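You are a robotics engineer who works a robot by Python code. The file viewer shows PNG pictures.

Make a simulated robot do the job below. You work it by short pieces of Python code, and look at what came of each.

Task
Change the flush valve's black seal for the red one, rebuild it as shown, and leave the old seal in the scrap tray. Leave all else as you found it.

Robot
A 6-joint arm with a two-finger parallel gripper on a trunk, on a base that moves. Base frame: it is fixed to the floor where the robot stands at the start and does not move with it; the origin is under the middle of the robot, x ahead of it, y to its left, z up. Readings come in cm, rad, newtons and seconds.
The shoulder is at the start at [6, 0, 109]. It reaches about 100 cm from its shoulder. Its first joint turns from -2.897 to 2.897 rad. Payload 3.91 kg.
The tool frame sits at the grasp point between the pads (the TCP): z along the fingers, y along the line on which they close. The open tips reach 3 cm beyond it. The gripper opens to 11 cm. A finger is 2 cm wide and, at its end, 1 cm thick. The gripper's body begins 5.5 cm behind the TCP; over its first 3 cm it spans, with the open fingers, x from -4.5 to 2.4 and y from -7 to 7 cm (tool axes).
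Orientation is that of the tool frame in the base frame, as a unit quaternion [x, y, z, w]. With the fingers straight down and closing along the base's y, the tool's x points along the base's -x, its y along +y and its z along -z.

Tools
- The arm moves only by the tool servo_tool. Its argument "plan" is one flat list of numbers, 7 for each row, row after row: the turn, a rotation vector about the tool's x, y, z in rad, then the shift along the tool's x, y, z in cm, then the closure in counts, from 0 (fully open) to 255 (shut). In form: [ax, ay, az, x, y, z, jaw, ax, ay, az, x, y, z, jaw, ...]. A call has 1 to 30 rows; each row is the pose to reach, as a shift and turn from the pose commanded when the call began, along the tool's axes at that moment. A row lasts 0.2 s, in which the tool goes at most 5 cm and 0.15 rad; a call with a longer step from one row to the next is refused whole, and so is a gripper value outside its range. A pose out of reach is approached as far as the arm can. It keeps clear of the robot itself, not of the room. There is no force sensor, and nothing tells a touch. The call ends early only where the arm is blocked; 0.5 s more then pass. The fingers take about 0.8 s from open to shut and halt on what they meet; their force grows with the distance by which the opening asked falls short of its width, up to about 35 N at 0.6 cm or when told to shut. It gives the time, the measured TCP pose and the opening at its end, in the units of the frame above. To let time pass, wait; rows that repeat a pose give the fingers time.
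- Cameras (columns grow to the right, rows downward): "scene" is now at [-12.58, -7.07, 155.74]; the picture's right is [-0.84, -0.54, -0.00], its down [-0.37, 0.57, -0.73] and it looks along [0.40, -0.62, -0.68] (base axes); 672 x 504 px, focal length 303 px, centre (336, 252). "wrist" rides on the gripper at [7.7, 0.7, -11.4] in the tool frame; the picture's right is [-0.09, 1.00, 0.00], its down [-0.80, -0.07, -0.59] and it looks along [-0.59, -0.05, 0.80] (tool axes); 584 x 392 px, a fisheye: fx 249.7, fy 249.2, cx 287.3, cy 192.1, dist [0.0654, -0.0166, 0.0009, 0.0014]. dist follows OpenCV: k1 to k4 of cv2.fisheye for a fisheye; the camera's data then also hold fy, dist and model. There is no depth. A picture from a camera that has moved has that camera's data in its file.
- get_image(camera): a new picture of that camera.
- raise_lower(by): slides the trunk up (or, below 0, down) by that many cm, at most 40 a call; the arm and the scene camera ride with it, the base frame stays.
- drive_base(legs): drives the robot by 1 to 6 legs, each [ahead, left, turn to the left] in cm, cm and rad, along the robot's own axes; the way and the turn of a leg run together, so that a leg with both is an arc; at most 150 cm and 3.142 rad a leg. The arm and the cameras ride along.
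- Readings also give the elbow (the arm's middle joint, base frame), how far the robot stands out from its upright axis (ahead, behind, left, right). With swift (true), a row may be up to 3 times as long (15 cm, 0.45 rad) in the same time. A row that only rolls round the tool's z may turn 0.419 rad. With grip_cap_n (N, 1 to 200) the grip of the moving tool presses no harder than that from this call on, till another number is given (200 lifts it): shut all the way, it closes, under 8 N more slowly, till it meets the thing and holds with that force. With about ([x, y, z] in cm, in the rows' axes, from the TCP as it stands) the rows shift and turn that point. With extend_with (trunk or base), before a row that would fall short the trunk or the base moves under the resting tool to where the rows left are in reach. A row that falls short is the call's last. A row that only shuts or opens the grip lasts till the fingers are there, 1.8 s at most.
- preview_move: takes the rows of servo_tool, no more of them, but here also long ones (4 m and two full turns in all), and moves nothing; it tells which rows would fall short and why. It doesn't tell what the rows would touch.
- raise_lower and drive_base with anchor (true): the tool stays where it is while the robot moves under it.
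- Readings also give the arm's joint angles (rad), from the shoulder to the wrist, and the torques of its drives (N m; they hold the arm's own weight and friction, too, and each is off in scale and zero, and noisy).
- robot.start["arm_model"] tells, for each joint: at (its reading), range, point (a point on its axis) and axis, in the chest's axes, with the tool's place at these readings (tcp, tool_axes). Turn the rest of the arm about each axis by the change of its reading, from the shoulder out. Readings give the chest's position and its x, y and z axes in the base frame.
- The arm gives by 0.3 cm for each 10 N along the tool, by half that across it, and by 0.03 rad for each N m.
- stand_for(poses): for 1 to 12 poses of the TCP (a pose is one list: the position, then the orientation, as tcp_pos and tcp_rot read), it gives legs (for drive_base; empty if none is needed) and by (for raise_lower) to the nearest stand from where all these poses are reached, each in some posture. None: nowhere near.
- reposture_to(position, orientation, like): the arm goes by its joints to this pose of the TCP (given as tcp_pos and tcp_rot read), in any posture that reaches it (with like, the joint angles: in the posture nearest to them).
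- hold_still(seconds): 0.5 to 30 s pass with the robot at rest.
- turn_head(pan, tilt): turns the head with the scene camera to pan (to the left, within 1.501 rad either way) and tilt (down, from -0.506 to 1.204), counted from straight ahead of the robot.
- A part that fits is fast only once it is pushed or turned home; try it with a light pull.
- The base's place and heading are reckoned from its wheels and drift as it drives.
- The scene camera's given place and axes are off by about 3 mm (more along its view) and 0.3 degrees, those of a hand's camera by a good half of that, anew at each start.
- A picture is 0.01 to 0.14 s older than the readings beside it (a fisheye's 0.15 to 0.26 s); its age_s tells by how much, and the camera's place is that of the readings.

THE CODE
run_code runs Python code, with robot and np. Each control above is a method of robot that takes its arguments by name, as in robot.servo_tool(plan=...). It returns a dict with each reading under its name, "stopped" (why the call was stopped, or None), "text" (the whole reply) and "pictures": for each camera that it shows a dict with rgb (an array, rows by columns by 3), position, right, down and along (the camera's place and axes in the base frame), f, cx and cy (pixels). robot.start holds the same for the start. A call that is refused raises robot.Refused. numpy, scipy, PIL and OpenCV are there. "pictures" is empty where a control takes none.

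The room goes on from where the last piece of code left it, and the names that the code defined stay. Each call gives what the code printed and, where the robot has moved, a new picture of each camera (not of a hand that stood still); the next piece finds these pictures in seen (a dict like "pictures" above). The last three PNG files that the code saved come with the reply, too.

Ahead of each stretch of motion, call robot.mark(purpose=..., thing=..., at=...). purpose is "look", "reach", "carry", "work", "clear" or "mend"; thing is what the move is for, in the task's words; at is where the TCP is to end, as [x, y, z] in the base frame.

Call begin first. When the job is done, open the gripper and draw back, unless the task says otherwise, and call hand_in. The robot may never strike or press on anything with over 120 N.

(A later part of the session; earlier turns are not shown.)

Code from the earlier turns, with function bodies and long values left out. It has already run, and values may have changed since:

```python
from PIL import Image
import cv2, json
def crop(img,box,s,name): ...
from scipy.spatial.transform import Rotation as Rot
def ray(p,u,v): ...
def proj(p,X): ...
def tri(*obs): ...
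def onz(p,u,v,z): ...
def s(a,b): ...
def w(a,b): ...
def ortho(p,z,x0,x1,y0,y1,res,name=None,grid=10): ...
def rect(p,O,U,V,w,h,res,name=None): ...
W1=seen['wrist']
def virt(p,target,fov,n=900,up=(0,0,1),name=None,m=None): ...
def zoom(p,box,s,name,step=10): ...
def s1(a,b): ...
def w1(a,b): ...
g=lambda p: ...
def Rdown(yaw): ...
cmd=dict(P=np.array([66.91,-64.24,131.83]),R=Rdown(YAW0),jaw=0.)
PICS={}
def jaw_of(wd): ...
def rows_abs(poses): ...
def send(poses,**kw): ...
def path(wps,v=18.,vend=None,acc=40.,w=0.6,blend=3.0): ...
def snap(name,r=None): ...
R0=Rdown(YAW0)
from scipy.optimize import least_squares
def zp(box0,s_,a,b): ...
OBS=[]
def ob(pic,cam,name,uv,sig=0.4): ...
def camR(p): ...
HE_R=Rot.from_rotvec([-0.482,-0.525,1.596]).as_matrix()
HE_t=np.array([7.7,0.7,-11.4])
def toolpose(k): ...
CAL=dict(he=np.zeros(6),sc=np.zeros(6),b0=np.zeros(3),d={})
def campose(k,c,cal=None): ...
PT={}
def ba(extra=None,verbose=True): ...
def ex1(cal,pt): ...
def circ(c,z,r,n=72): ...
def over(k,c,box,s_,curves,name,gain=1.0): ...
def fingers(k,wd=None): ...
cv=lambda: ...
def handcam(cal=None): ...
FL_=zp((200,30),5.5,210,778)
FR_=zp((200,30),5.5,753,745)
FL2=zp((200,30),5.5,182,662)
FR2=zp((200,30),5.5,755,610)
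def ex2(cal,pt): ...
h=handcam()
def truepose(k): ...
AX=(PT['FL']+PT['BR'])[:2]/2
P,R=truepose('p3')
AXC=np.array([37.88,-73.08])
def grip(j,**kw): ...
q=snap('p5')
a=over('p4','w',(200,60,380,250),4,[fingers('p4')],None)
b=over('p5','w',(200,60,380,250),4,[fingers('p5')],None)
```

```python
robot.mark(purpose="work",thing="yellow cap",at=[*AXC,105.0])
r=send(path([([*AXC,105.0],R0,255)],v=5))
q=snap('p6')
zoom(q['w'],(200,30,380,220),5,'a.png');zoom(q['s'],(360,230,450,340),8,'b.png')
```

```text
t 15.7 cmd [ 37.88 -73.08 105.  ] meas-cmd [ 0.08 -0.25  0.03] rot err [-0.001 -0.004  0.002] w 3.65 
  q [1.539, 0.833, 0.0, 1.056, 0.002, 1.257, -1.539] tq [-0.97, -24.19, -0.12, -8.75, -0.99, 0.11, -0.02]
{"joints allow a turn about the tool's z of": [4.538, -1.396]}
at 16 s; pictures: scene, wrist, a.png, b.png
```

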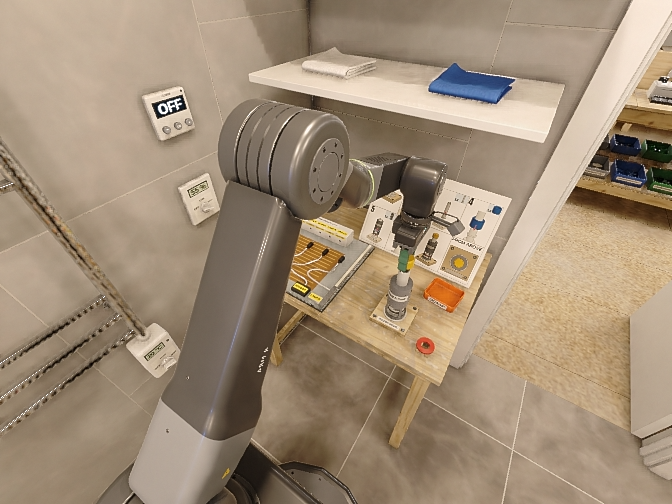

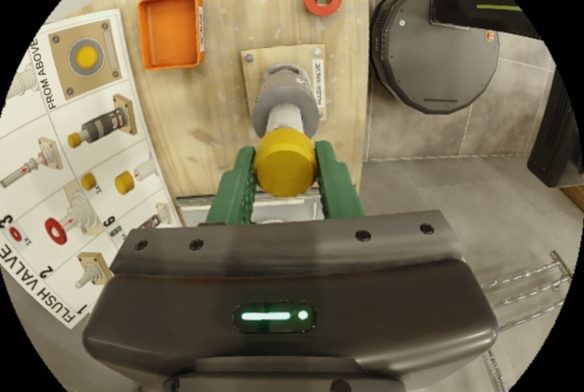

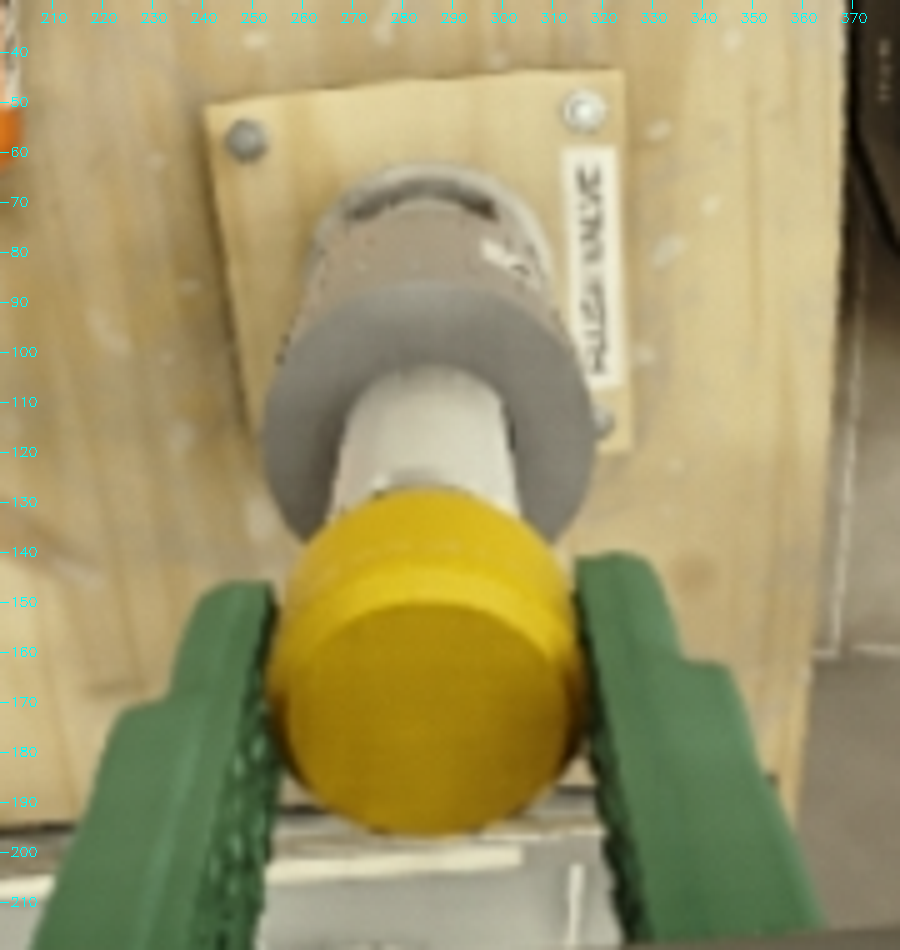

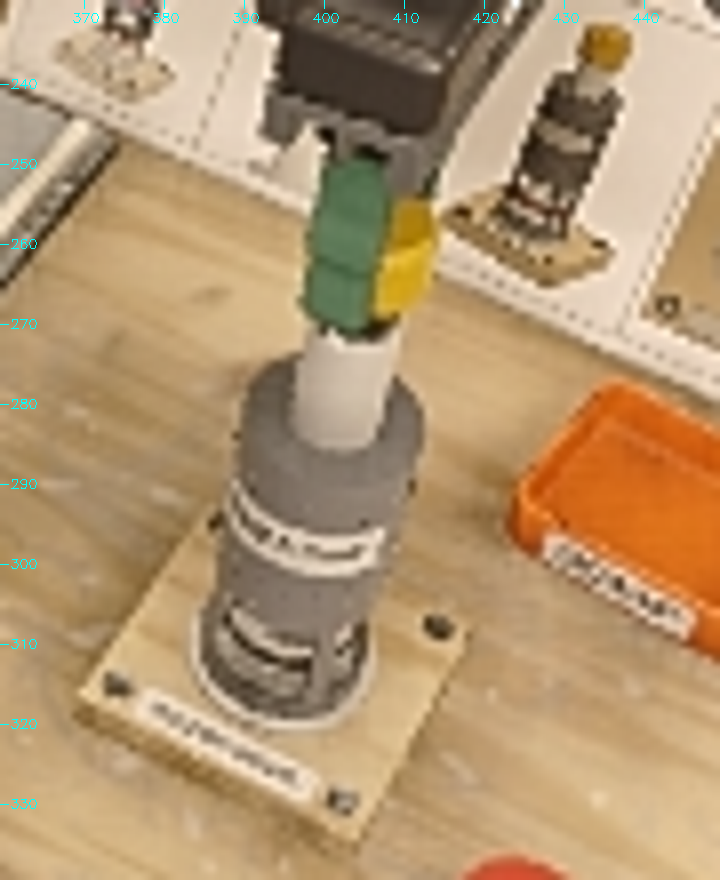

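```python
def blob(p,uv,rad=4,dark=True):
    g_=cv2.cvtColor(p['rgb'],cv2.COLOR_RGB2LAB).astype('f4')
    u,v=uv
    for _ in range(4):
        ui,vi=int(round(u)),int(round(v));R_=rad+3
        pa=g_[vi-R_:vi+R_+1,ui-R_:ui+R_+1];yy,xx=np.mgrid[vi-R_:vi+R_+1,ui-R_:ui+R_+1];rr=np.hypot(xx-u,yy-v)
        bg=np.median(pa[(rr>rad+.5)&(rr<rad+2.5)],axis=0)
        wgt=np.clip(bg[2]-pa[...,2],0,None)**1.5*(rr<rad+1)
        u,v=(wgt*xx).sum()/wgt.sum(),(wgt*yy).sum()/wgt.sum()
    return np.array([u,v])
def addscrews(k,names=('FR','BR','FL','BL'),sig=.35):
    p=campose(k,'w')
    for n in names:
        uv0=proj(p,PT[n])[0];rad=int(round(0.55*250/np.linalg.norm(PT[n]-p['position'])))
        uv=blob(p,uv0,rad);print(k,n,uv0,uv-uv0);ob(k,'w',n,uv,sig)
addscrews('p4',('FR','BR'));addscrews('p6',('FR','BR'))
ba(ex2)
def hp(im):
    a=cv2.cvtColor(im,cv2.COLOR_RGB2GRAY).astype('f4');return cv2.GaussianBlur(a,(0,0),1.5)-cv2.GaussianBlur(a,(0,0),10)
def zscan(ca,cb,reg,zs):
    out=[]
    for z in zs:
        a=hp(ortho(ca,z,*reg,0.1,grid=0))[8:-8,8:-8];b=hp(ortho(cb,z,*reg,0.1,grid=0))[8:-8,8:-8]
        out.append(np.corrcoef(a.ravel(),b.ravel())[0,1])
    i=int(np.argmax(out));return round(zs[i],2),round(out[i],2)
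zs=np.arange(78,82,0.05)
for reg in [(27,38,-67.5,-60),(44.5,49.5,-86,-66),(18,28,-86,-73)]:
    for a,b in [(('p1','w'),('p4','w')),(('p2','w'),('p4','w')),(('p6','s'),('p4','w')),(('p6','s'),('p3','w'))]:
        print(reg,a,b,zscan(campose(*a),campose(*b),reg,zs))
h=handcam()
for k in ['p4','p5','p6']:
    P,R=truepose(k);print(k,P-PICS[k]['cmd']['P'])
P,R=truepose('p6')
def tcirc(k,cx,cy,z,r_):
    P,R=truepose(k);return P+circ((cx,cy),z,r_)@R.T
over('p6','w',(230,100,340,215),8,[tcirc('p6',0.05,0,3.5,1.9),tcirc('p6',0.05,0,1.4,1.9),tcirc('p6',0.05,0,1.1,1.6)],'a.png');
```

```text
p4 FR [320.129  54.48 ] [-0.386 -0.199]
p4 BR [245.594  61.187] [-0.086 -0.507]
p6 FR [315.376  50.915] [0.858 0.672]
p6 BR [248.106  57.02 ] [0.931 0.397]
cost 9.73139895564945 n 32 he [-0.002  0.042 -0.008 -0.001 -0.003 -0.004] sc [ 0.139  0.153 -0.038 -0.007  0.006 -0.002] b0 [-0.038 -1.251  0.002]
BL [ 33.955 -78.395  81.61 ] +- [0.117 0.176 0.308]
BR [ 32.811 -69.608  81.611] +- [0.092 0.138 0.308]
FL [ 42.743 -77.182  81.61 ] +- [0.098 0.162 0.307]
FR [ 41.591 -68.408  81.61 ] +- [0.09  0.136 0.307]
cap [ 37.811 -73.346 100.262] +- [0.084 0.146 0.25 ]
knot [ 46.754 -82.808  79.636] +- [0.15  0.315 0.655]
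seal [ 41.738 -61.206  81.756] +- [0.108 0.142 0.322]
[]
(27, 38, -67.5, -60) ('p1', 'w') ('p4', 'w') (np.float64(78.9), np.float64(0.09))
(27, 38, -67.5, -60) ('p2', 'w') ('p4', 'w') (np.float64(78.55), np.float64(0.07))
(27, 38, -67.5, -60) ('p6', 's') ('p4', 'w') (np.float64(79.5), np.float64(0.05))
(27, 38, -67.5, -60) ('p6', 's') ('p3', 'w') (np.float64(79.35), np.float64(0.09))
(44.5, 49.5, -86, -66) ('p1', 'w') ('p4', 'w') (np.float64(79.85), np.float64(0.37))
(44.5, 49.5, -86, -66) ('p2', 'w') ('p4', 'w') (np.float64(80.5), np.float64(0.39))
(44.5, 49.5, -86, -66) ('p6', 's') ('p4', 'w') (np.float64(79.7), np.float64(0.35))
(44.5, 49.5, -86, -66) ('p6', 's') ('p3', 'w') (np.float64(79.65), np.float64(0.43))
(18, 28, -86, -73) ('p1', 'w') ('p4', 'w') (np.float64(79.2), np.float64(0.14))
(18, 28, -86, -73) ('p2', 'w') ('p4', 'w') (np.float64(79.45), np.float64(0.93))
(18, 28, -86, -73) ('p6', 's') ('p4', 'w') (np.float64(78.0), np.float64(0.31))
(18, 28, -86, -73) ('p6', 's') ('p3', 'w') (np.float64(79.05), np.float64(0.28))
p4 [-0.053 -0.331  0.143]
p5 [-0.008 -0.343  0.127]
p6 [-0.056 -0.312  0.015]
at 16 s; pictures: a.png
```

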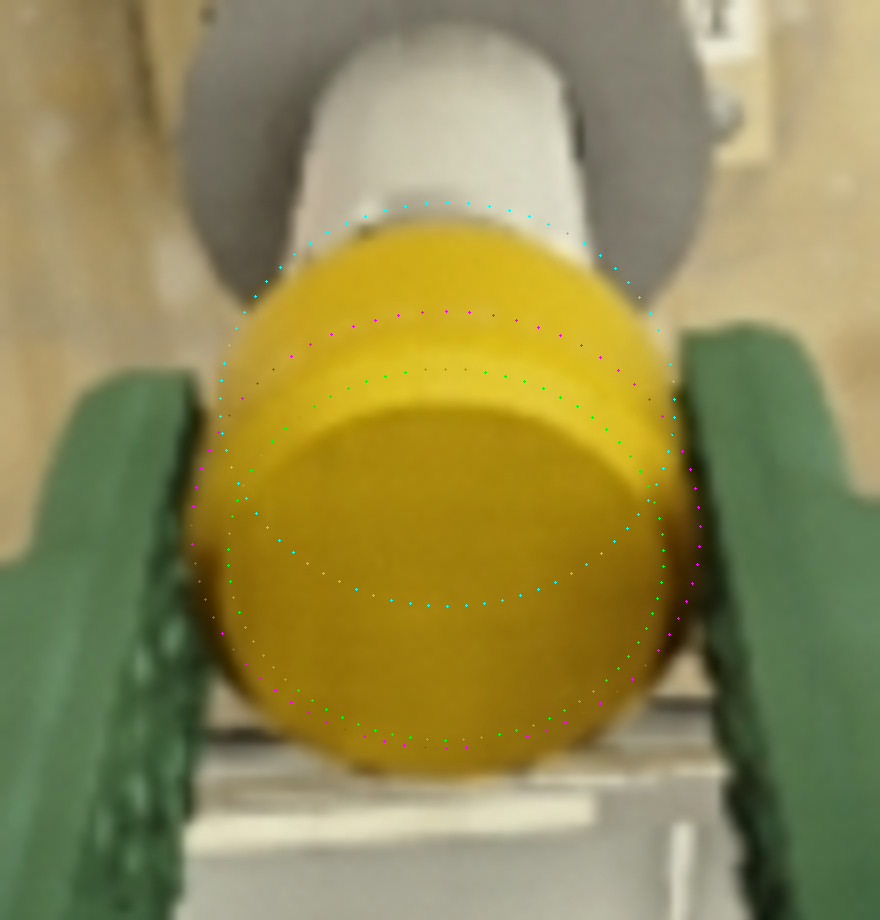

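```python
from scipy.spatial import ConvexHull
from scipy.ndimage import map_coordinates
def hulldist(uvm,pts):
    eq=ConvexHull(uvm).equations;return (pts@eq[:,:2].T+eq[:,2]).max(1)
def edgepts(p,uvm,feat,n=40,L=5,minc=15,keep=None):
    """feat: image, high inside; search along the model hull's normals"""
    H=ConvexHull(uvm);poly=uvm[H.vertices];poly=np.r_[poly,poly[:1]];S=np.r_[0,np.cumsum(np.linalg.norm(np.diff(poly,axis=0),axis=1))]
    out=[]
    for s_ in np.linspace(0,S[-1],n,endpoint=False):
        f=lambda a:np.array([np.interp(a%S[-1],S,poly[:,i]) for i in (0,1)])
        c=f(s_);t=f(s_+1)-f(s_-1);t/=np.linalg.norm(t);nn=np.array([t[1],-t[0]])
        if nn@(c-poly.mean(0))<0: nn=-nn
        ts=np.arange(-L,L+.01,.1);P=c+ts[:,None]*nn
        pr=np.mean([map_coordinates(feat,[(P+e*t)[:,1],(P+e*t)[:,0]],order=3,mode='nearest') for e in (-.7,0,.7)],0)
        gr=-np.gradient(cv2.GaussianBlur(pr[None].astype('f4'),(0,0),6)[0],ts);i=int(np.argmax(gr))
        if 3<i<len(ts)-4 and gr[i]*2.5>minc and (keep is None or keep(P[i])): out.append(P[i])
    return np.array(out)
def f_yellow(p):
    a=p['rgb'].astype('f4');return -a[...,2]
def capmodel(c,zt,h_,r_,ch): return np.r_[circ(c,zt,r_-ch,48),circ(c,zt-ch,r_,48),circ(c,zt-h_,r_,48)]
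AX=(PT['FL']+PT['BR'])[:2]/2
SIL={}
ims=[]
for k,c in [('p0','s'),('p1','s'),('p1','w'),('p2','w'),('p3','w'),('p4','w')]:
    p=campose(k,c);uvm=proj(p,capmodel(AX+[0,-.05],100.4,2.3,1.9,.3))
    e=edgepts(p,uvm,f_yellow(p),L=3 if k in('p0','p1') else 4.5);SIL[k,c]=e
    ce=uvm.mean(0);R_=int(np.ptp(uvm,axis=0).max()*.7);box=(int(ce[0])-R_,int(ce[1])-R_,int(ce[0])+R_,int(ce[1])+R_);s_=400/(2*R_)
    im=np.array(Image.fromarray(p['rgb']).crop(box).resize((400,400),Image.BICUBIC))
    for u,v in (e+.5-box[:2])*s_: cv2.circle(im,(int(u),int(v)),2,(255,0,255),-1)
    ims.append(im)
Image.fromarray(np.vstack([np.hstack(ims[:3]),np.hstack(ims[3:])])).save('a.png')
```

```text
at 16 s; pictures: a.png
```

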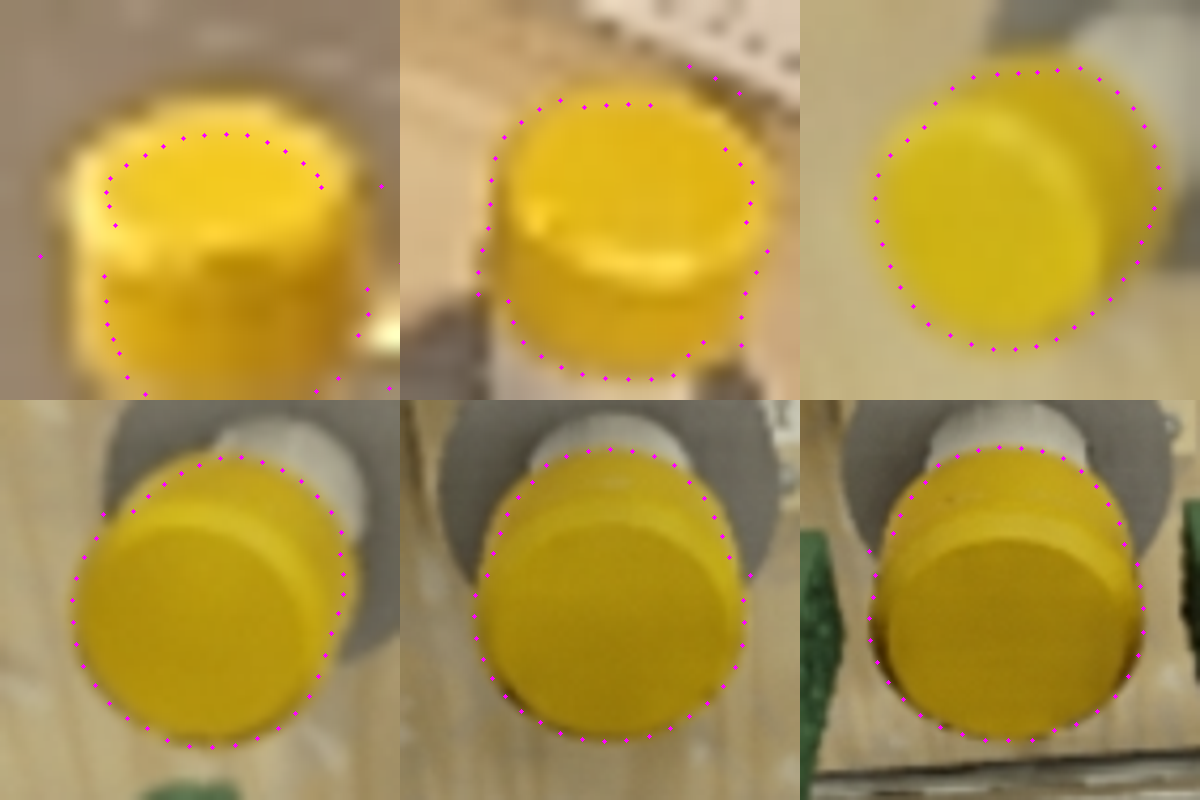

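```python
XP=[]
def ba(extra=None,verbose=True):
    names=sorted({o[2] for o in OBS}|set(XP));ks=sorted({o[0] for o in OBS if o[1]=='w'})
    X0=[]
    for n in names:
        X0.append(PT[n] if n in PT else tri(*[(campose(p,c),*uv) for p,c,nn,uv,sg in OBS if nn==n])[0])
    def unpack(x):
        cal=dict(he=x[:6],sc=x[6:12],b0=x[12:15],d={k:x[15+6*i:21+6*i] for i,k in enumerate(ks)})
        return cal,dict(zip(names,x[15+6*len(ks):].reshape(-1,3)))
    def res(x):
        cal,pt=unpack(x);cams={};out=[]
        def cam(p,c):
            if (p,c) not in cams: cams[p,c]=campose(p,c,cal)
            return cams[p,c]
        cal['cam']=cam
        for p,c,n,uv,sg in OBS: out+=list((proj(cam(p,c),pt[n])[0]-uv)/sg)
        out+=list(cal['he']/np.r_[.17,.17,.17,.0035,.0035,.0035])+list(cal['sc']/np.r_[.3,.3,.5,.0055,.0055,.0055])+list(cal['b0']/np.r_[1.5,1.5,.02])
        for k in ks: out+=list(cal['d'][k]/np.r_[.09,.09,.07,.0015,.0015,.0015])
        if extra: out+=list(extra(cal,pt))
        return np.array(out)
    x0=np.r_[CAL['he'],CAL['sc'],CAL['b0'],np.concatenate([CAL['d'].get(k,np.zeros(6)) for k in ks]),np.ravel(X0)]
    sol=least_squares(res,x0,loss='soft_l1',f_scale=2,x_scale='jac',max_nfev=15);cal,pt=unpack(sol.x);CAL.update(cal);PT.update(pt)
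    sd=np.sqrt(np.diag(np.linalg.pinv(sol.jac.T@sol.jac)));_,sp=unpack(sd)
    if verbose:
        print('cost',sol.cost,'n',len(OBS),'he',cal['he'],'sc',cal['sc'],'b0',cal['b0'])
        for n in names: print(n,pt[n],'+-',sp[n])
        rr=res(sol.x)[:2*len(OBS)].reshape(-1,2)
        print([(o[0],o[1],o[2],a.round(1).tolist()) for o,a in zip(OBS,rr) if np.abs(a).max()>2])
def f_b(p): return cv2.cvtColor(p['rgb'].astype('f4')/255,cv2.COLOR_RGB2LAB)[...,2]*2.5
OBS[:]=[o for o in OBS if o[2]!='cap']
SIL={}
for k,c in [('p0','s'),('p1','s'),('p1','w'),('p2','w'),('p3','w'),('p4','w')]:
    p=campose(k,c);uvm=proj(p,capmodel(AX+[0,-.05],100.4,2.3,1.9,.3))
    SIL[k,c]=edgepts(p,uvm,f_b(p),L=3.5 if k in('p0','p1') else 4.5)
PT['capdim']=np.array([2.3,1.9,.3]);XP[:]=['cap','capdim']
def ex3(cal,pt):
    M=capmodel(pt['cap'],pt['cap'][2],*pt['capdim']);out=[ex2(cal,pt),[(pt['capdim'][2]-.3)/.03]]
    for (k,c),e in SIL.items(): out.append(hulldist(proj(cal['cam'](k,c),M),e)/1.0)
    return np.concatenate(out)
import time;t0=time.time();ba(ex3);print(time.time()-t0)
M=capmodel(PT['cap'],PT['cap'][2],*PT['capdim'])
for (k,c),e in SIL.items():
    d=hulldist(proj(campose(k,c),M),e);print(k,c,len(e),d.mean().round(2),d.std().round(2))
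for k in ['p1','p2','p3','p4','p6']:
    P,R=truepose(k);print(k,P-PICS[k]['cmd']['P'],R.T@(PT['cap']-P))
```

```text
cost 28.67371936036862 n 27 he [ 0.015  0.033 -0.    -0.002 -0.004 -0.004] sc [ 0.087  0.162 -0.109 -0.006  0.006 -0.002] b0 [-0.055 -1.427  0.003]
BL [ 34.013 -78.396  81.727] +- [0.109 0.167 0.258]
BR [ 32.863 -69.618  81.727] +- [0.087 0.134 0.258]
FL [ 42.768 -77.184  81.725] +- [0.089 0.155 0.258]
FR [ 41.614 -68.425  81.726] +- [0.083 0.133 0.257]
cap [ 37.83  -73.343 100.689] +- [0.06  0.129 0.198]
capdim [2.36  1.875 0.3  ] +- [0.078 0.018 0.03 ]
knot [ 46.761 -82.826  79.688] +- [0.141 0.308 0.632]
seal [ 41.776 -61.237  81.874] +- [0.102 0.137 0.282]
[]
6.699864625930786
p0 s 40 0.02 0.2
p1 s 40 0.01 0.18
p1 w 40 -0.08 0.14
p2 w 40 0.0 0.19
p3 w 40 0.03 0.34
p4 w 40 -0.09 0.95
p1 [-0.112 -0.047  0.009] [ -5.002 -29.938  31.148]
p2 [-0.085 -0.286 -0.083] [-1.123 -7.312 12.216]
p3 [-0.09  -0.315  0.105] [0.177 0.09  4.916]
p4 [-0.045 -0.33   0.134] [0.067 0.003 0.746]
p6 [-0.045 -0.313  0.015] [ 0.06  -0.015  4.326]
at 16 s; pictures: none, as the robot has not moved
```

```python
CAPP=np.array([32.8,-62.0])
robot.mark(purpose="carry",thing="yellow cap",at=[*CAPP,83.0])
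r=send(path([([*CAPP,105.5],R0,255),([*CAPP,86],R0,255,18),([*CAPP,83.6],R0,255,7)],v=16,blend=[4,1]))
q=snap('p7')
zoom(q['w'],(170,30,470,260),3.6,'a.png',20);zoom(q['s'],(370,270,470,370),8,'b.png')
```

```text
t 18.8 cmd [ 32.8 -62.   83.6] meas-cmd [ 0.12 -0.21  0.26] rot err [ 0.002 -0.004  0.   ] w 3.65 
  q [1.719, 1.229, 0.0, 0.916, -0.003, 0.997, -1.717] tq [-0.39, -29.02, 0.08, -6.74, -0.87, -0.03, 0.03]
{"joints allow a turn about the tool's z of": [4.712, -1.222]}
at 19 s; pictures: scene, wrist, a.png, b.png
```

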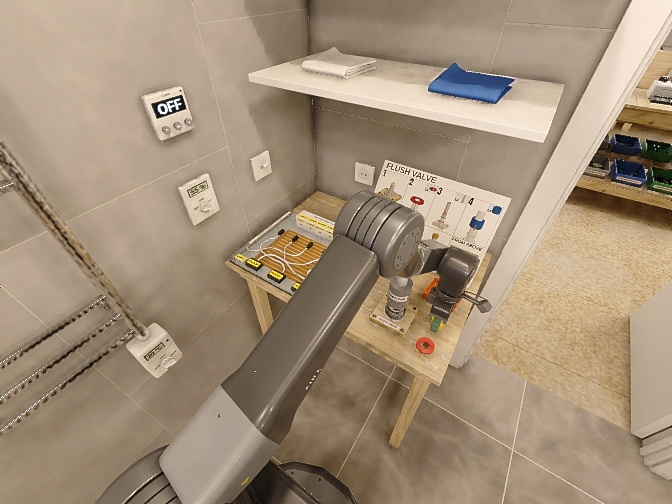

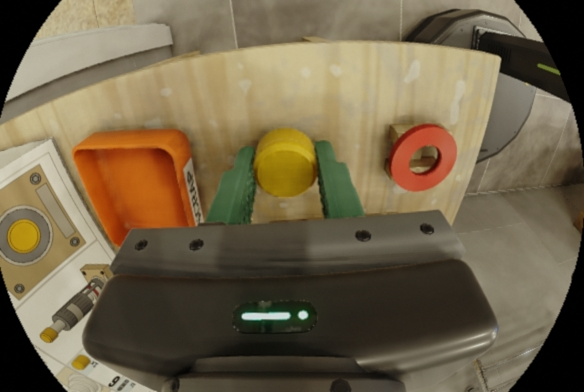

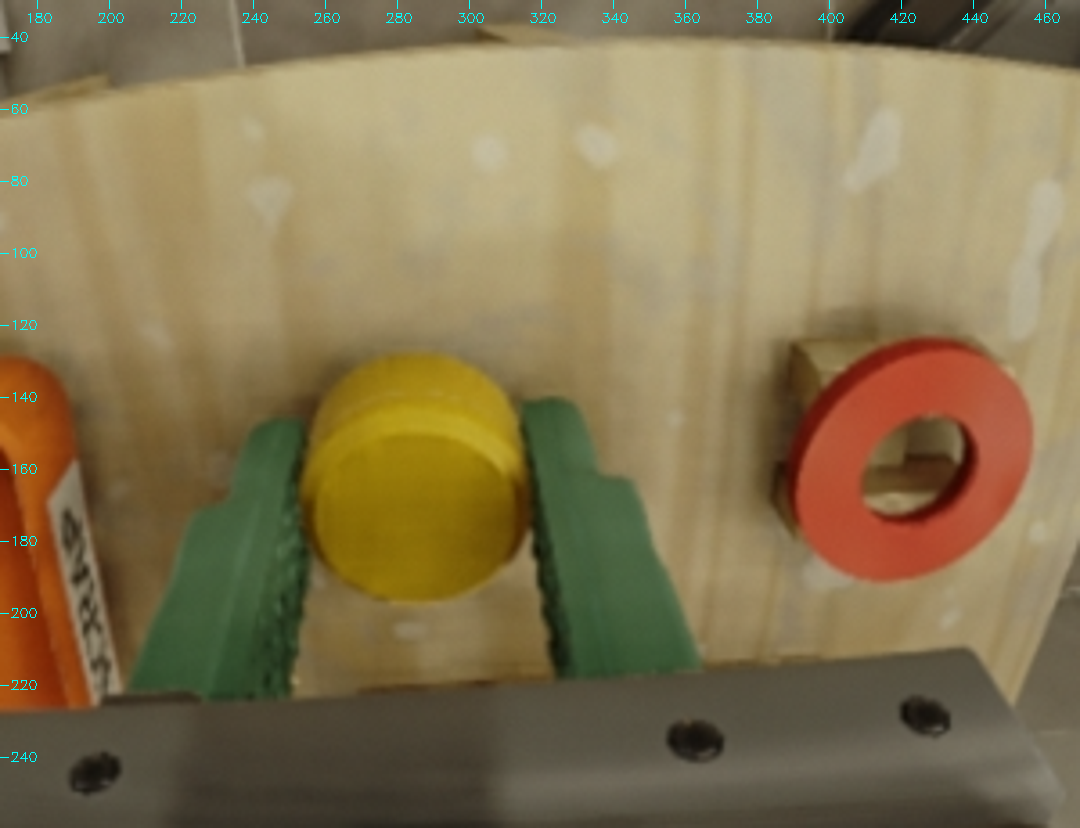

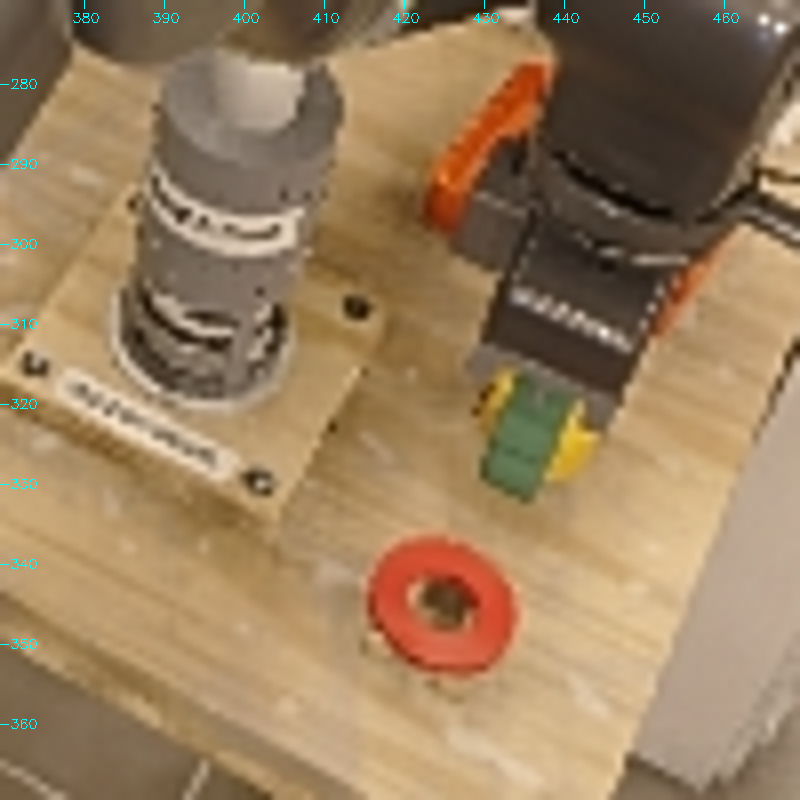

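```python
ims=[ortho(campose(k,c),79.8,26,50,-70,-53,0.04,grid=5) for k,c in [('p7','w'),('p2','w'),('p1','w'),('p6','s')]]
ims=[np.clip((i.astype('f4')-[170,150,110])*2.2+128,0,255).astype('u1') for i in ims]
Image.fromarray(np.vstack([np.hstack(ims[:2]),np.hstack(ims[2:])])).save('a.png')
```

```text
at 19 s; pictures: a.png
```

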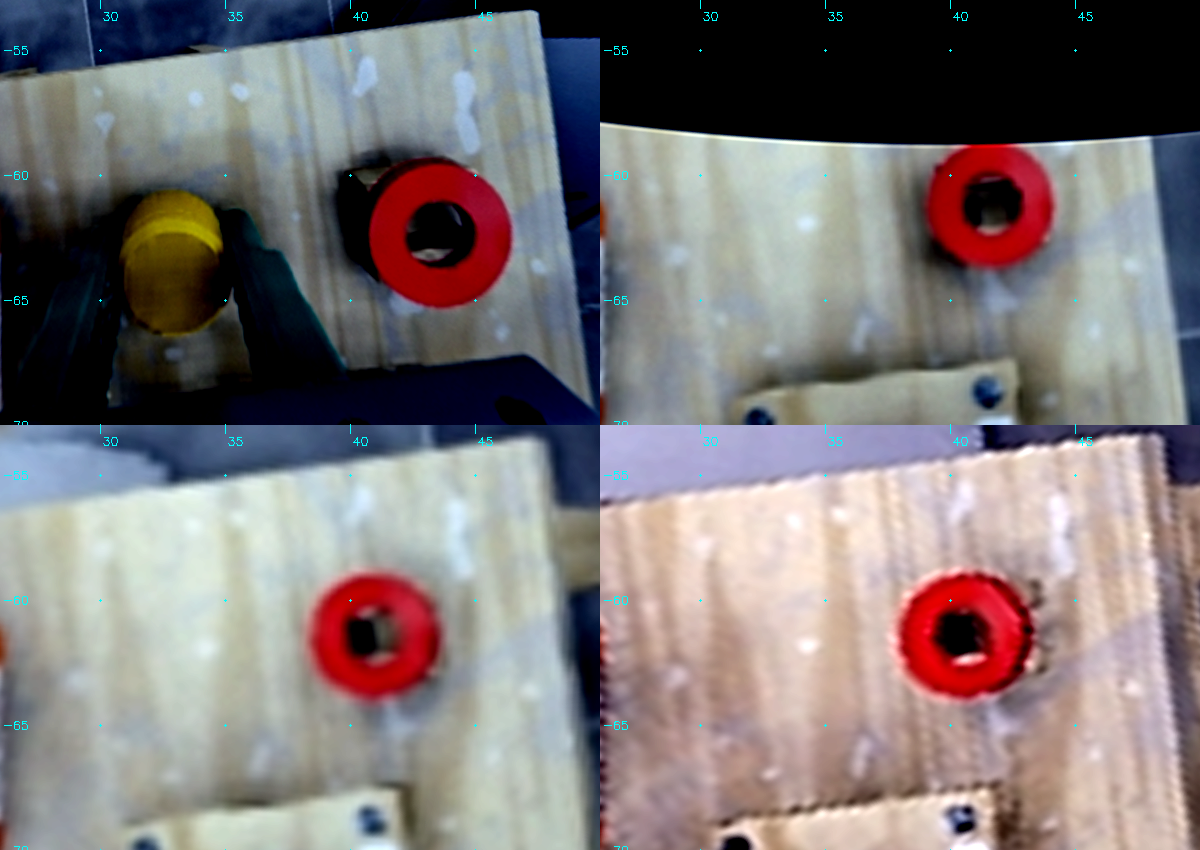

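```python
def oob(k,c,n,px,py,z=79.8,x0=26,y1=-53,res=.04,sig=.6):
    ob(k,c,n,proj(campose(k,c),[x0+px*res,y1-py*res,z])[0],sig)
for n,d in dict(tA={'p7w':(538,266),'p2w':(532,266),'p1w':(532,266),'p1s':(534,262)},
  tB={'p7w':(503,331),'p2w':(494,330)},
  tC={'p7w':(174,354),'p2w':(171,351),'p1s':(170,347)},
  tD={'p7w':(239,91),'p1w':(237,92),'p1s':(239,89)},
  tE={'p7w':(196,98),'p1w':(194,100),'p1s':(194,96)},
  tF={'p7w':(105,122),'p1s':(104,120)},
  tG={'p2w':(206,222),'p1w':(206,222),'p1s':(207,220)}).items():
    for kc,(a,b) in d.items(): oob(kc[:2],kc[2],n,a,b,sig=1.0 if kc=='p7w' else .5)
def f_a(p): return cv2.cvtColor(p['rgb'].astype('f4')/255,cv2.COLOR_RGB2LAB)[...,1]*2.5
OBS[:]=[o for o in OBS if o[2]!='seal']
def sealmodel(c,zt,th,r_): return np.r_[circ(c,zt,r_,48),circ(c,zt-th,r_,48)]
SIL2={}
for k,c in [('p0','s'),('p1','s'),('p1','w'),('p2','w'),('p7','w')]:
    p=campose(k,c);uvm=proj(p,sealmodel(PT['seal'],82.0,.5,2.4))
    SIL2[k,c]=edgepts(p,uvm,f_a(p),L=3.5 if k!='p7' else 5,keep=lambda u:u[1]>3)
PT['sealdim']=np.array([.5,2.4,79.9]);XP[:]=['cap','capdim','seal','sealdim']
def ex4(cal,pt):
    M=sealmodel(pt['seal'],pt['seal'][2],*pt['sealdim'][:2]);out=[ex3(cal,pt),[(pt[n][2]-pt['sealdim'][2])/.02 for n in pt if n[0]=='t' or n=='knot']]
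    for (k,c),e in SIL2.items(): out.append(hulldist(proj(cal['cam'](k,c),M),e)/1.0)
    return np.concatenate(out)
ba(ex4)
for k in ['p1','p2','p3','p4','p6','p7']:
    P,R=truepose(k);print(k,P,P-PICS[k]['cmd']['P'])
over('p7','w',(370,105,480,210),8,[sealmodel(PT['seal'],PT['seal'][2],*PT['sealdim'][:2]),sealmodel(PT['seal'],PT['seal'][2],PT['sealdim'][0],1.1)],'a.png');
```

```text
cost 33.02668753425019 n 42 he [-0.009  0.044 -0.031 -0.002 -0.002 -0.002] sc [ 0.206  0.197  0.184 -0.005  0.007 -0.002] b0 [ 0.326 -1.369  0.002]
BL [ 34.058 -78.263  81.963] +- [0.102 0.153 0.211]
BR [ 32.916 -69.524  81.964] +- [0.073 0.125 0.211]
FL [ 42.767 -77.06   81.961] +- [0.08  0.139 0.211]
FR [ 41.618 -68.345  81.962] +- [0.069 0.124 0.21 ]
cap [ 37.854 -73.263 100.814] +- [0.055 0.121 0.179]
capdim [2.348 1.863 0.3  ] +- [0.077 0.016 0.03 ]
knot [ 46.751 -82.617  80.019] +- [0.125 0.178 0.197]
seal [ 41.779 -61.193  82.251] +- [0.071 0.12  0.182]
sealdim [ 0.607  2.382 80.02 ] +- [0.073 0.019 0.196]
tA [ 47.272 -63.543  80.018] +- [0.092 0.134 0.196]
tB [ 45.792 -66.091  80.02 ] +- [0.102 0.143 0.197]
tC [ 32.89  -66.931  80.021] +- [0.09  0.141 0.197]
tD [ 35.495 -56.626  80.019] +- [0.092 0.13  0.197]
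tE [ 33.789 -56.907  80.02 ] +- [0.093 0.13  0.197]
tF [ 30.202 -57.846  80.02 ] +- [0.104 0.134 0.197]
tG [ 34.285 -61.793  80.02 ] +- [0.102 0.137 0.197]
[]
p1 [ 66.781 -64.333 131.847] [-0.129 -0.093  0.017]
p2 [ 44.92  -71.28  112.943] [-0.08  -0.28  -0.057]
p3 [ 37.787 -73.5   105.606] [-0.063 -0.3    0.106]
p4 [ 37.86  -73.391 101.452] [-0.02  -0.311  0.152]
p6 [ 37.857 -73.381 105.015] [-0.023 -0.301  0.015]
p7 [ 32.816 -62.222  83.739] [ 0.016 -0.222  0.139]
at 19 s; pictures: a.png
```

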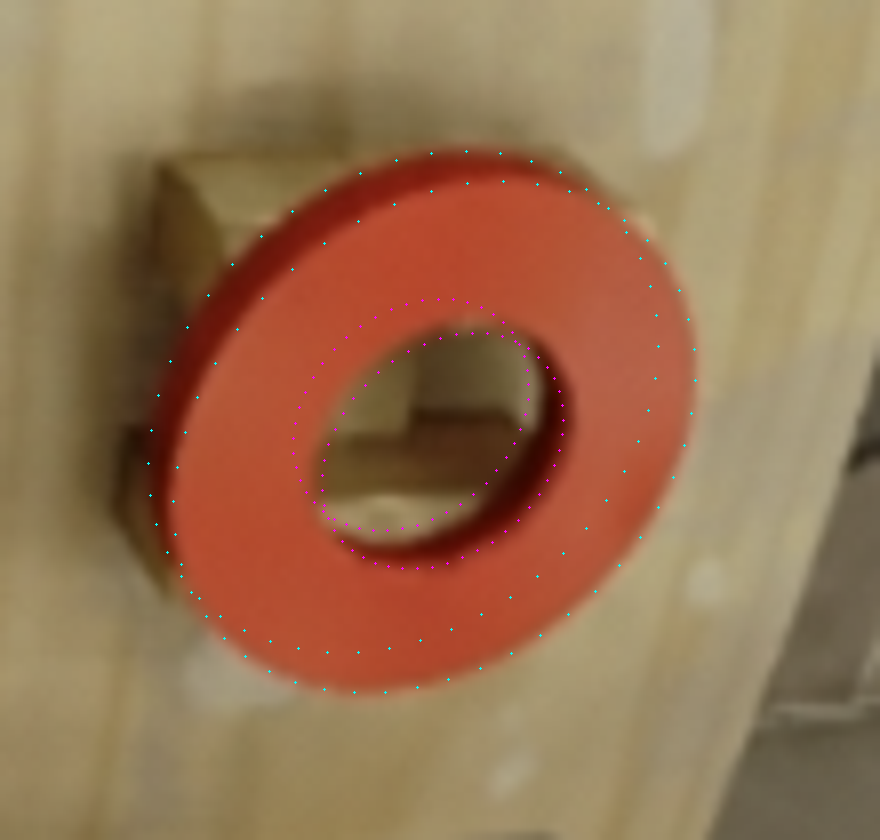

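```python
r=send(path([([*CAPP,82.9],R0,255)],v=2.5))
q=snap('p8')
print(toolpose('p8')[0])
```

```text
t 19.5 cmd [ 32.8 -62.   82.9] meas-cmd [ 0.08 -0.22  0.15] rot err [ 0.002 -0.001  0.003] w 3.65 
  q [1.717, 1.241, 0.0, 0.915, -0.003, 0.986, -1.717] tq [0.86, -27.7, 0.34, -6.72, -1.03, -0.04, 0.02]
{"joints allow a turn about the tool's z of": [4.712, -1.222]}
[ 32.821 -62.221  82.978]
at 20 s; pictures: scene, wrist
```

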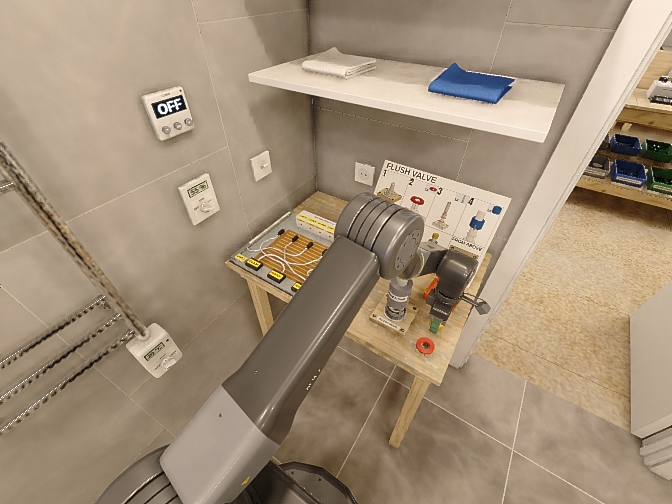

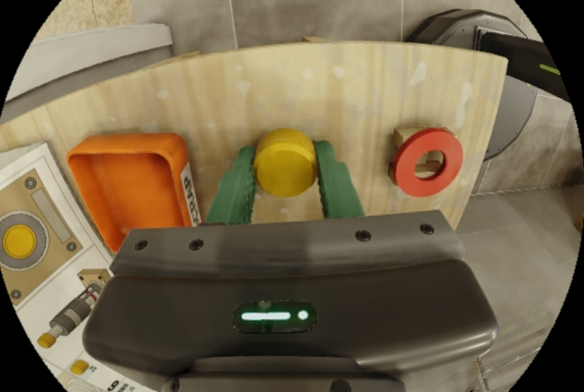

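```python
robot.mark(purpose="clear",thing="yellow cap",at=[*CAPP,87])
r=grip(jaw_of(5.4))
q=snap('p9')
robot.mark(purpose="reach",thing="grey housing",at=[*AXC,103])
AXC=np.array([37.87,-73.0])
r=send(path([([*CAPP,88],R0,jaw_of(5.4),12),([*CAPP,106.5],R0,jaw_of(7.6)),([*AXC,106.5],R0,jaw_of(7.6)),([*AXC,102.5],R0,jaw_of(7.6),10)],v=18,blend=[1,4,2]))
q=snap('p10')
zoom(q['w'],(200,30,380,220),5,'a.png');zoom(q['s'],(360,240,470,360),8,'b.png')
```

```text
t 20.3 cmd [ 32.8 -62.   82.9] meas-cmd [ 0.04 -0.18  0.15] rot err [ 0.    -0.003  0.003] w 5.45 
  q [1.719, 1.241, 0.0, 0.913, 0.0, 0.988, -1.719] tq [-0.51, -28.84, -0.23, -6.96, -0.88, 0.08, 0.0]
{"joints allow a turn about the tool's z of": [4.712, -1.222]}
t 23.5 cmd [ 37.87 -73.   102.5 ] meas-cmd [ 0.05 -0.14  0.18] rot err [-0.003 -0.     0.002] w 7.66 
  q [1.543, 0.857, 0.0, 1.084, 0.002, 1.197, -1.545] tq [-0.53, -24.57, 0.1, -7.91, -0.96, 0.01, -0.02]
{"joints allow a turn about the tool's z of": [4.538, -1.396]}
at 24 s; pictures: scene, wrist, a.png, b.png
```

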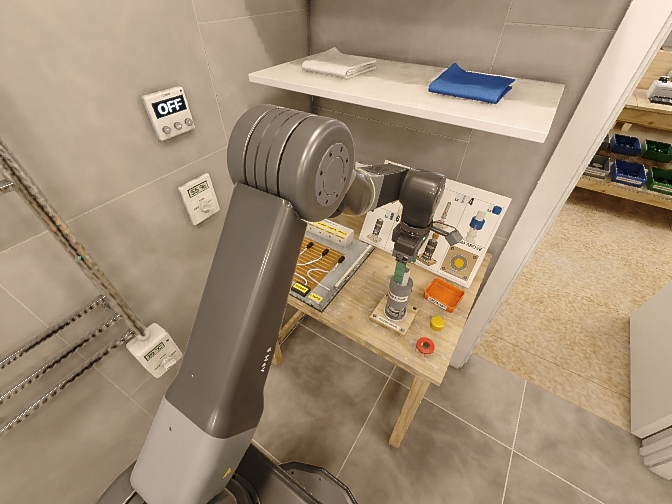

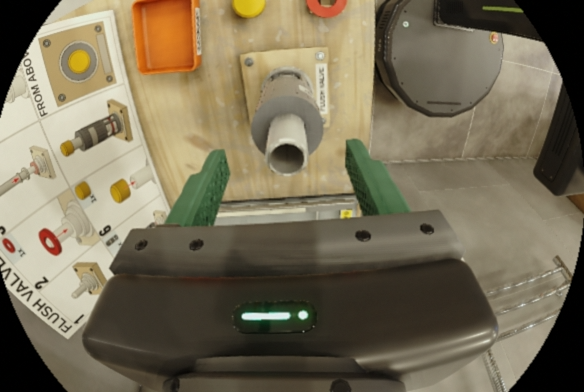

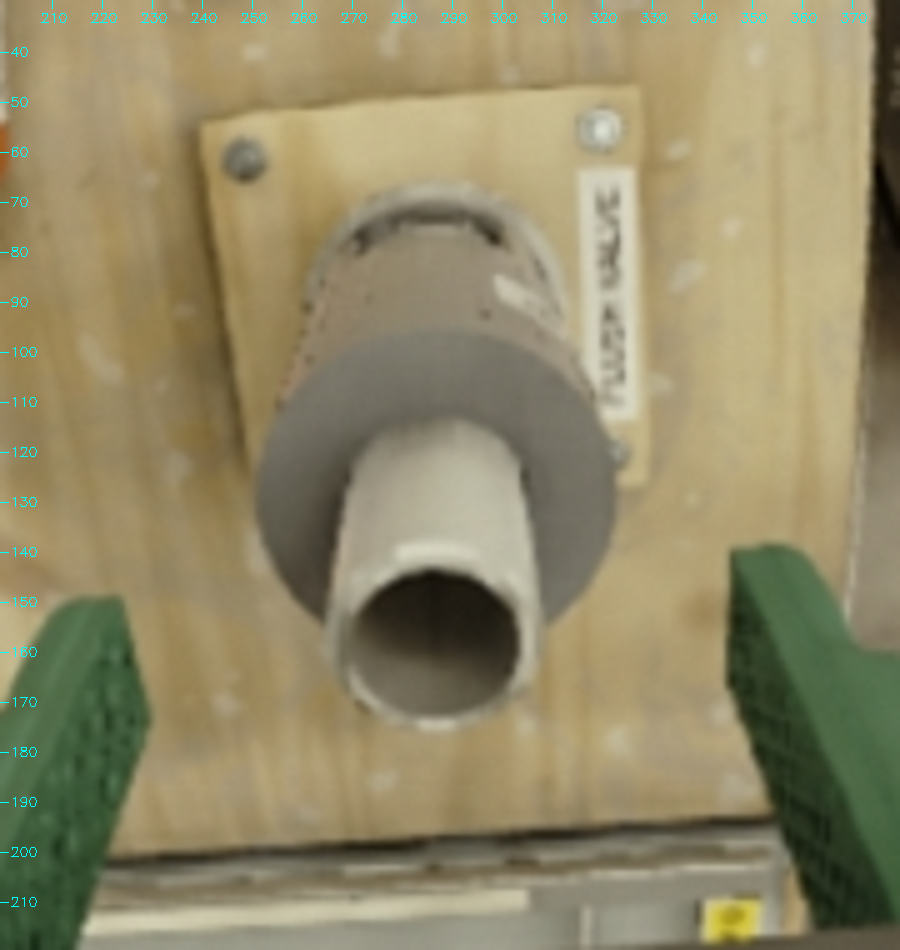

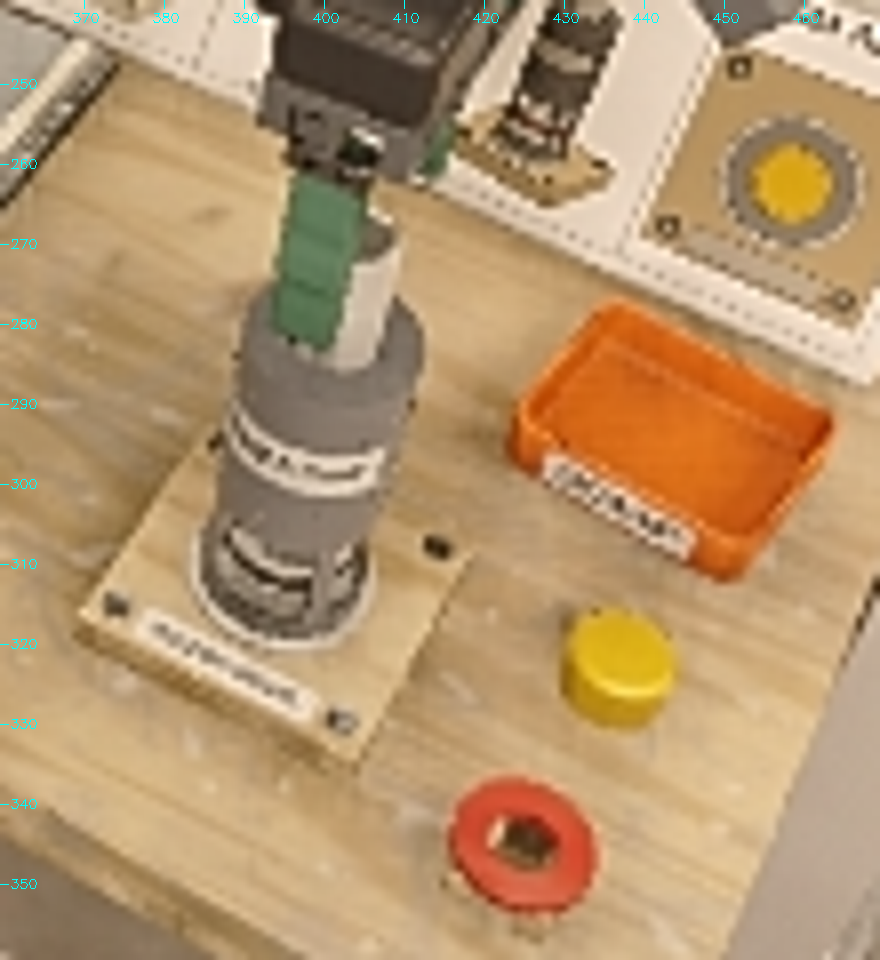

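```python
addscrews('p10',('FR','BR'));ba(ex4,False)
AX=((PT['FL']+PT['BR'])[:2]/2+PT['cap'][:2])/2;print('AX',AX)
P,R=truepose('p10');print(P,P-cmd['P'],Rot.from_matrix(R@R0.T).as_rotvec())
def fitcirc(items,x0,fix=None):
    """items: (k,c,pts); x0: cx,cy,z,r"""
    def res(x):
        out=[hulldist(proj(campose(k,c),circ(x[:2],x[2],x[3],120)),np.array(e)) for k,c,e in items]
        if fix is not None: out.append((x-x0)/fix)
        return np.concatenate(out)
    s_=least_squares(res,x0);return s_.x,np.abs(s_.fun).max().round(2)
Z=lambda a,b:zp((200,30),5,a,b)
print('tube bore',fitcirc([('p10','w',[Z(435,567),Z(349,650),Z(522,640),Z(435,718),Z(375,590),Z(498,590),Z(495,698),Z(372,700)])],np.r_[AX,100.4,1.2],np.r_[.1,.01,10,10]))
print('housing top',fitcirc([('p10','w',[Z(435,328),Z(254,500),Z(617,490),Z(305,378),Z(565,372),Z(290,593),Z(585,588)])],np.r_[AX,95.3,2.9],np.r_[.1,.01,10,10]))
cv=[circ(AX,100.45,1.45),circ(AX,95.2,2.9),circ(AX,95.2,1.5),circ(AX,82.3,3.3),circ(AX,82.3,2.9)]
over('p10','w',(230,40,350,190),6,cv,'a.png');over('p10','s',(365,255,430,340),11,cv,'b.png');
```

```text
p10 FR [318.981  54.821] [0.511 0.564]
p10 BR [247.263  61.061] [1.305 0.041]
AX [ 37.869 -73.282]
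[ 37.784 -73.146 102.692] [-0.086 -0.146  0.192] [-0.002  0.001  0.001]
tube bore (array([ 37.861, -73.282,  99.885,   1.131]), np.float64(0.6))
housing top (array([ 37.873, -73.282,  95.057,   2.966]), np.float64(0.53))
at 24 s; pictures: a.png, b.png
```

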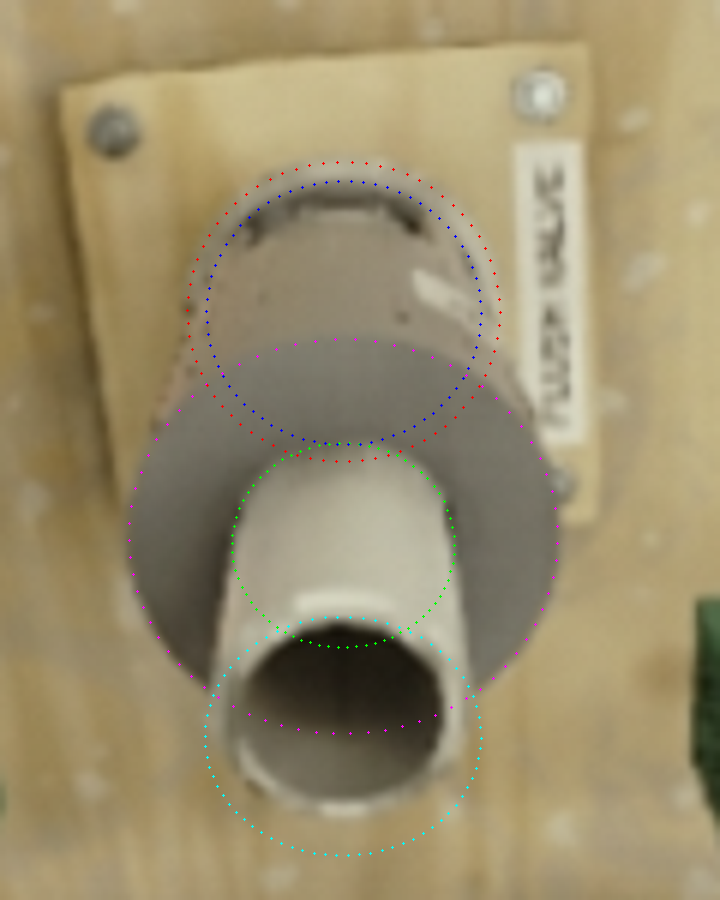

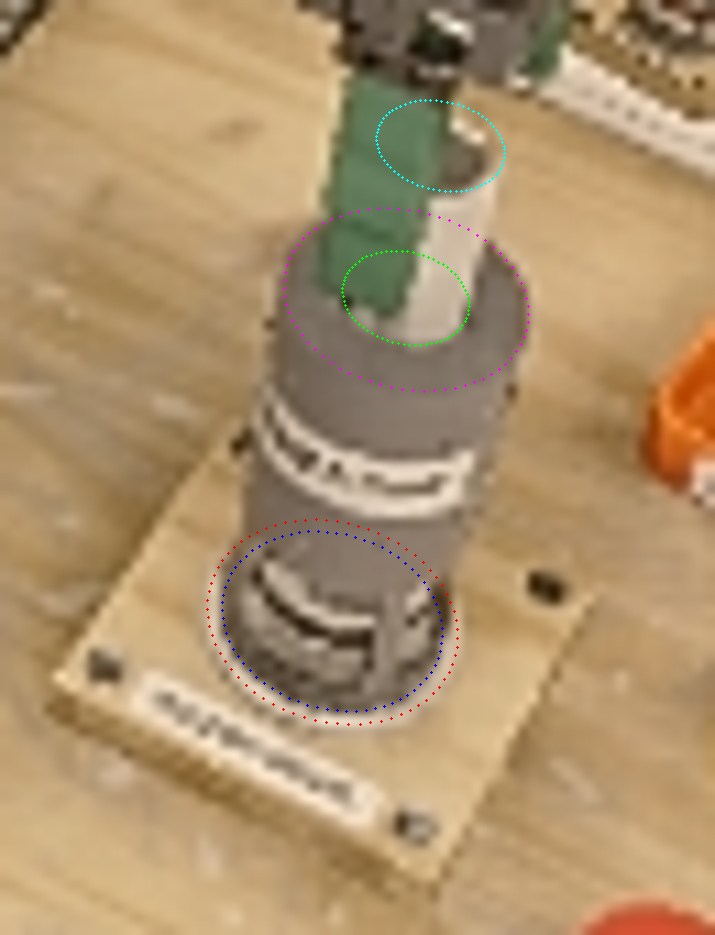

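```python
AXC=np.array([37.9,-73.07]);ZH=95.1
robot.mark(purpose="reach",thing="grey housing",at=[*AXC,ZH])
r=send(path([([*AXC,ZH],R0,jaw_of(7.2))],v=9))
q=snap('p11')
r=grip(255)
q=snap('p12')
robot.mark(purpose="work",thing="grey housing",at=[*AXC,ZH+2.5])
r=send(path([([*AXC,ZH+2.5],R0,255)],v=4))
q=snap('p13')
def tile(items,name):
    ims=[over(k,c,box,s_,[],None) for k,c,box,s_ in items];H=max(i.shape[0] for i in ims)
    Image.fromarray(np.hstack([np.pad(i,((0,H-i.shape[0]),(0,6),(0,0))) for i in ims])).save(name)
tile([(k,'w',(200,50,380,260),2.7) for k in ('p11','p12','p13')],'a.png')
tile([(k,'s',(365,250,435,340),7) for k in ('p11','p12','p13')],'b.png')
```

```text
t 25.2 cmd [ 37.9  -73.07  95.1 ] meas-cmd [0.1  0.01 0.04] rot err [-0.004 -0.005  0.   ] w 7.25 
  q [1.545, 0.953, 0.0, 1.136, 0.003, 1.054, -1.546] tq [-1.09, -25.3, -0.1, -7.37, -0.89, 0.0, 0.02]
{"joints allow a turn about the tool's z of": [4.538, -1.396]}
t 26.5 cmd [ 37.9  -73.07  95.1 ] meas-cmd [ 0.05 -0.19  0.15] rot err [-0.003 -0.003  0.   ] w 5.87 
  q [1.543, 0.951, 0.0, 1.136, 0.002, 1.054, -1.545] tq [-0.91, -25.57, 0.12, -6.26, -0.6, 0.7, 0.01]
{"joints allow a turn about the tool's z of": [4.538, -1.396]}
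t 27.8 cmd [ 37.9  -73.07  97.6 ] meas-cmd [ 0.02 -0.16 -1.06] rot err [-0.002 -0.006  0.   ] w 5.93 
  q [1.541, 0.929, 0.0, 1.136, 0.0, 1.077, -1.541] tq [-1.13, -39.13, -0.03, -12.07, -1.63, 1.14, -0.04]
{"joints allow a turn about the tool's z of": [4.538, -1.396]}
at 28 s; pictures: scene, wrist, a.png, b.png
```

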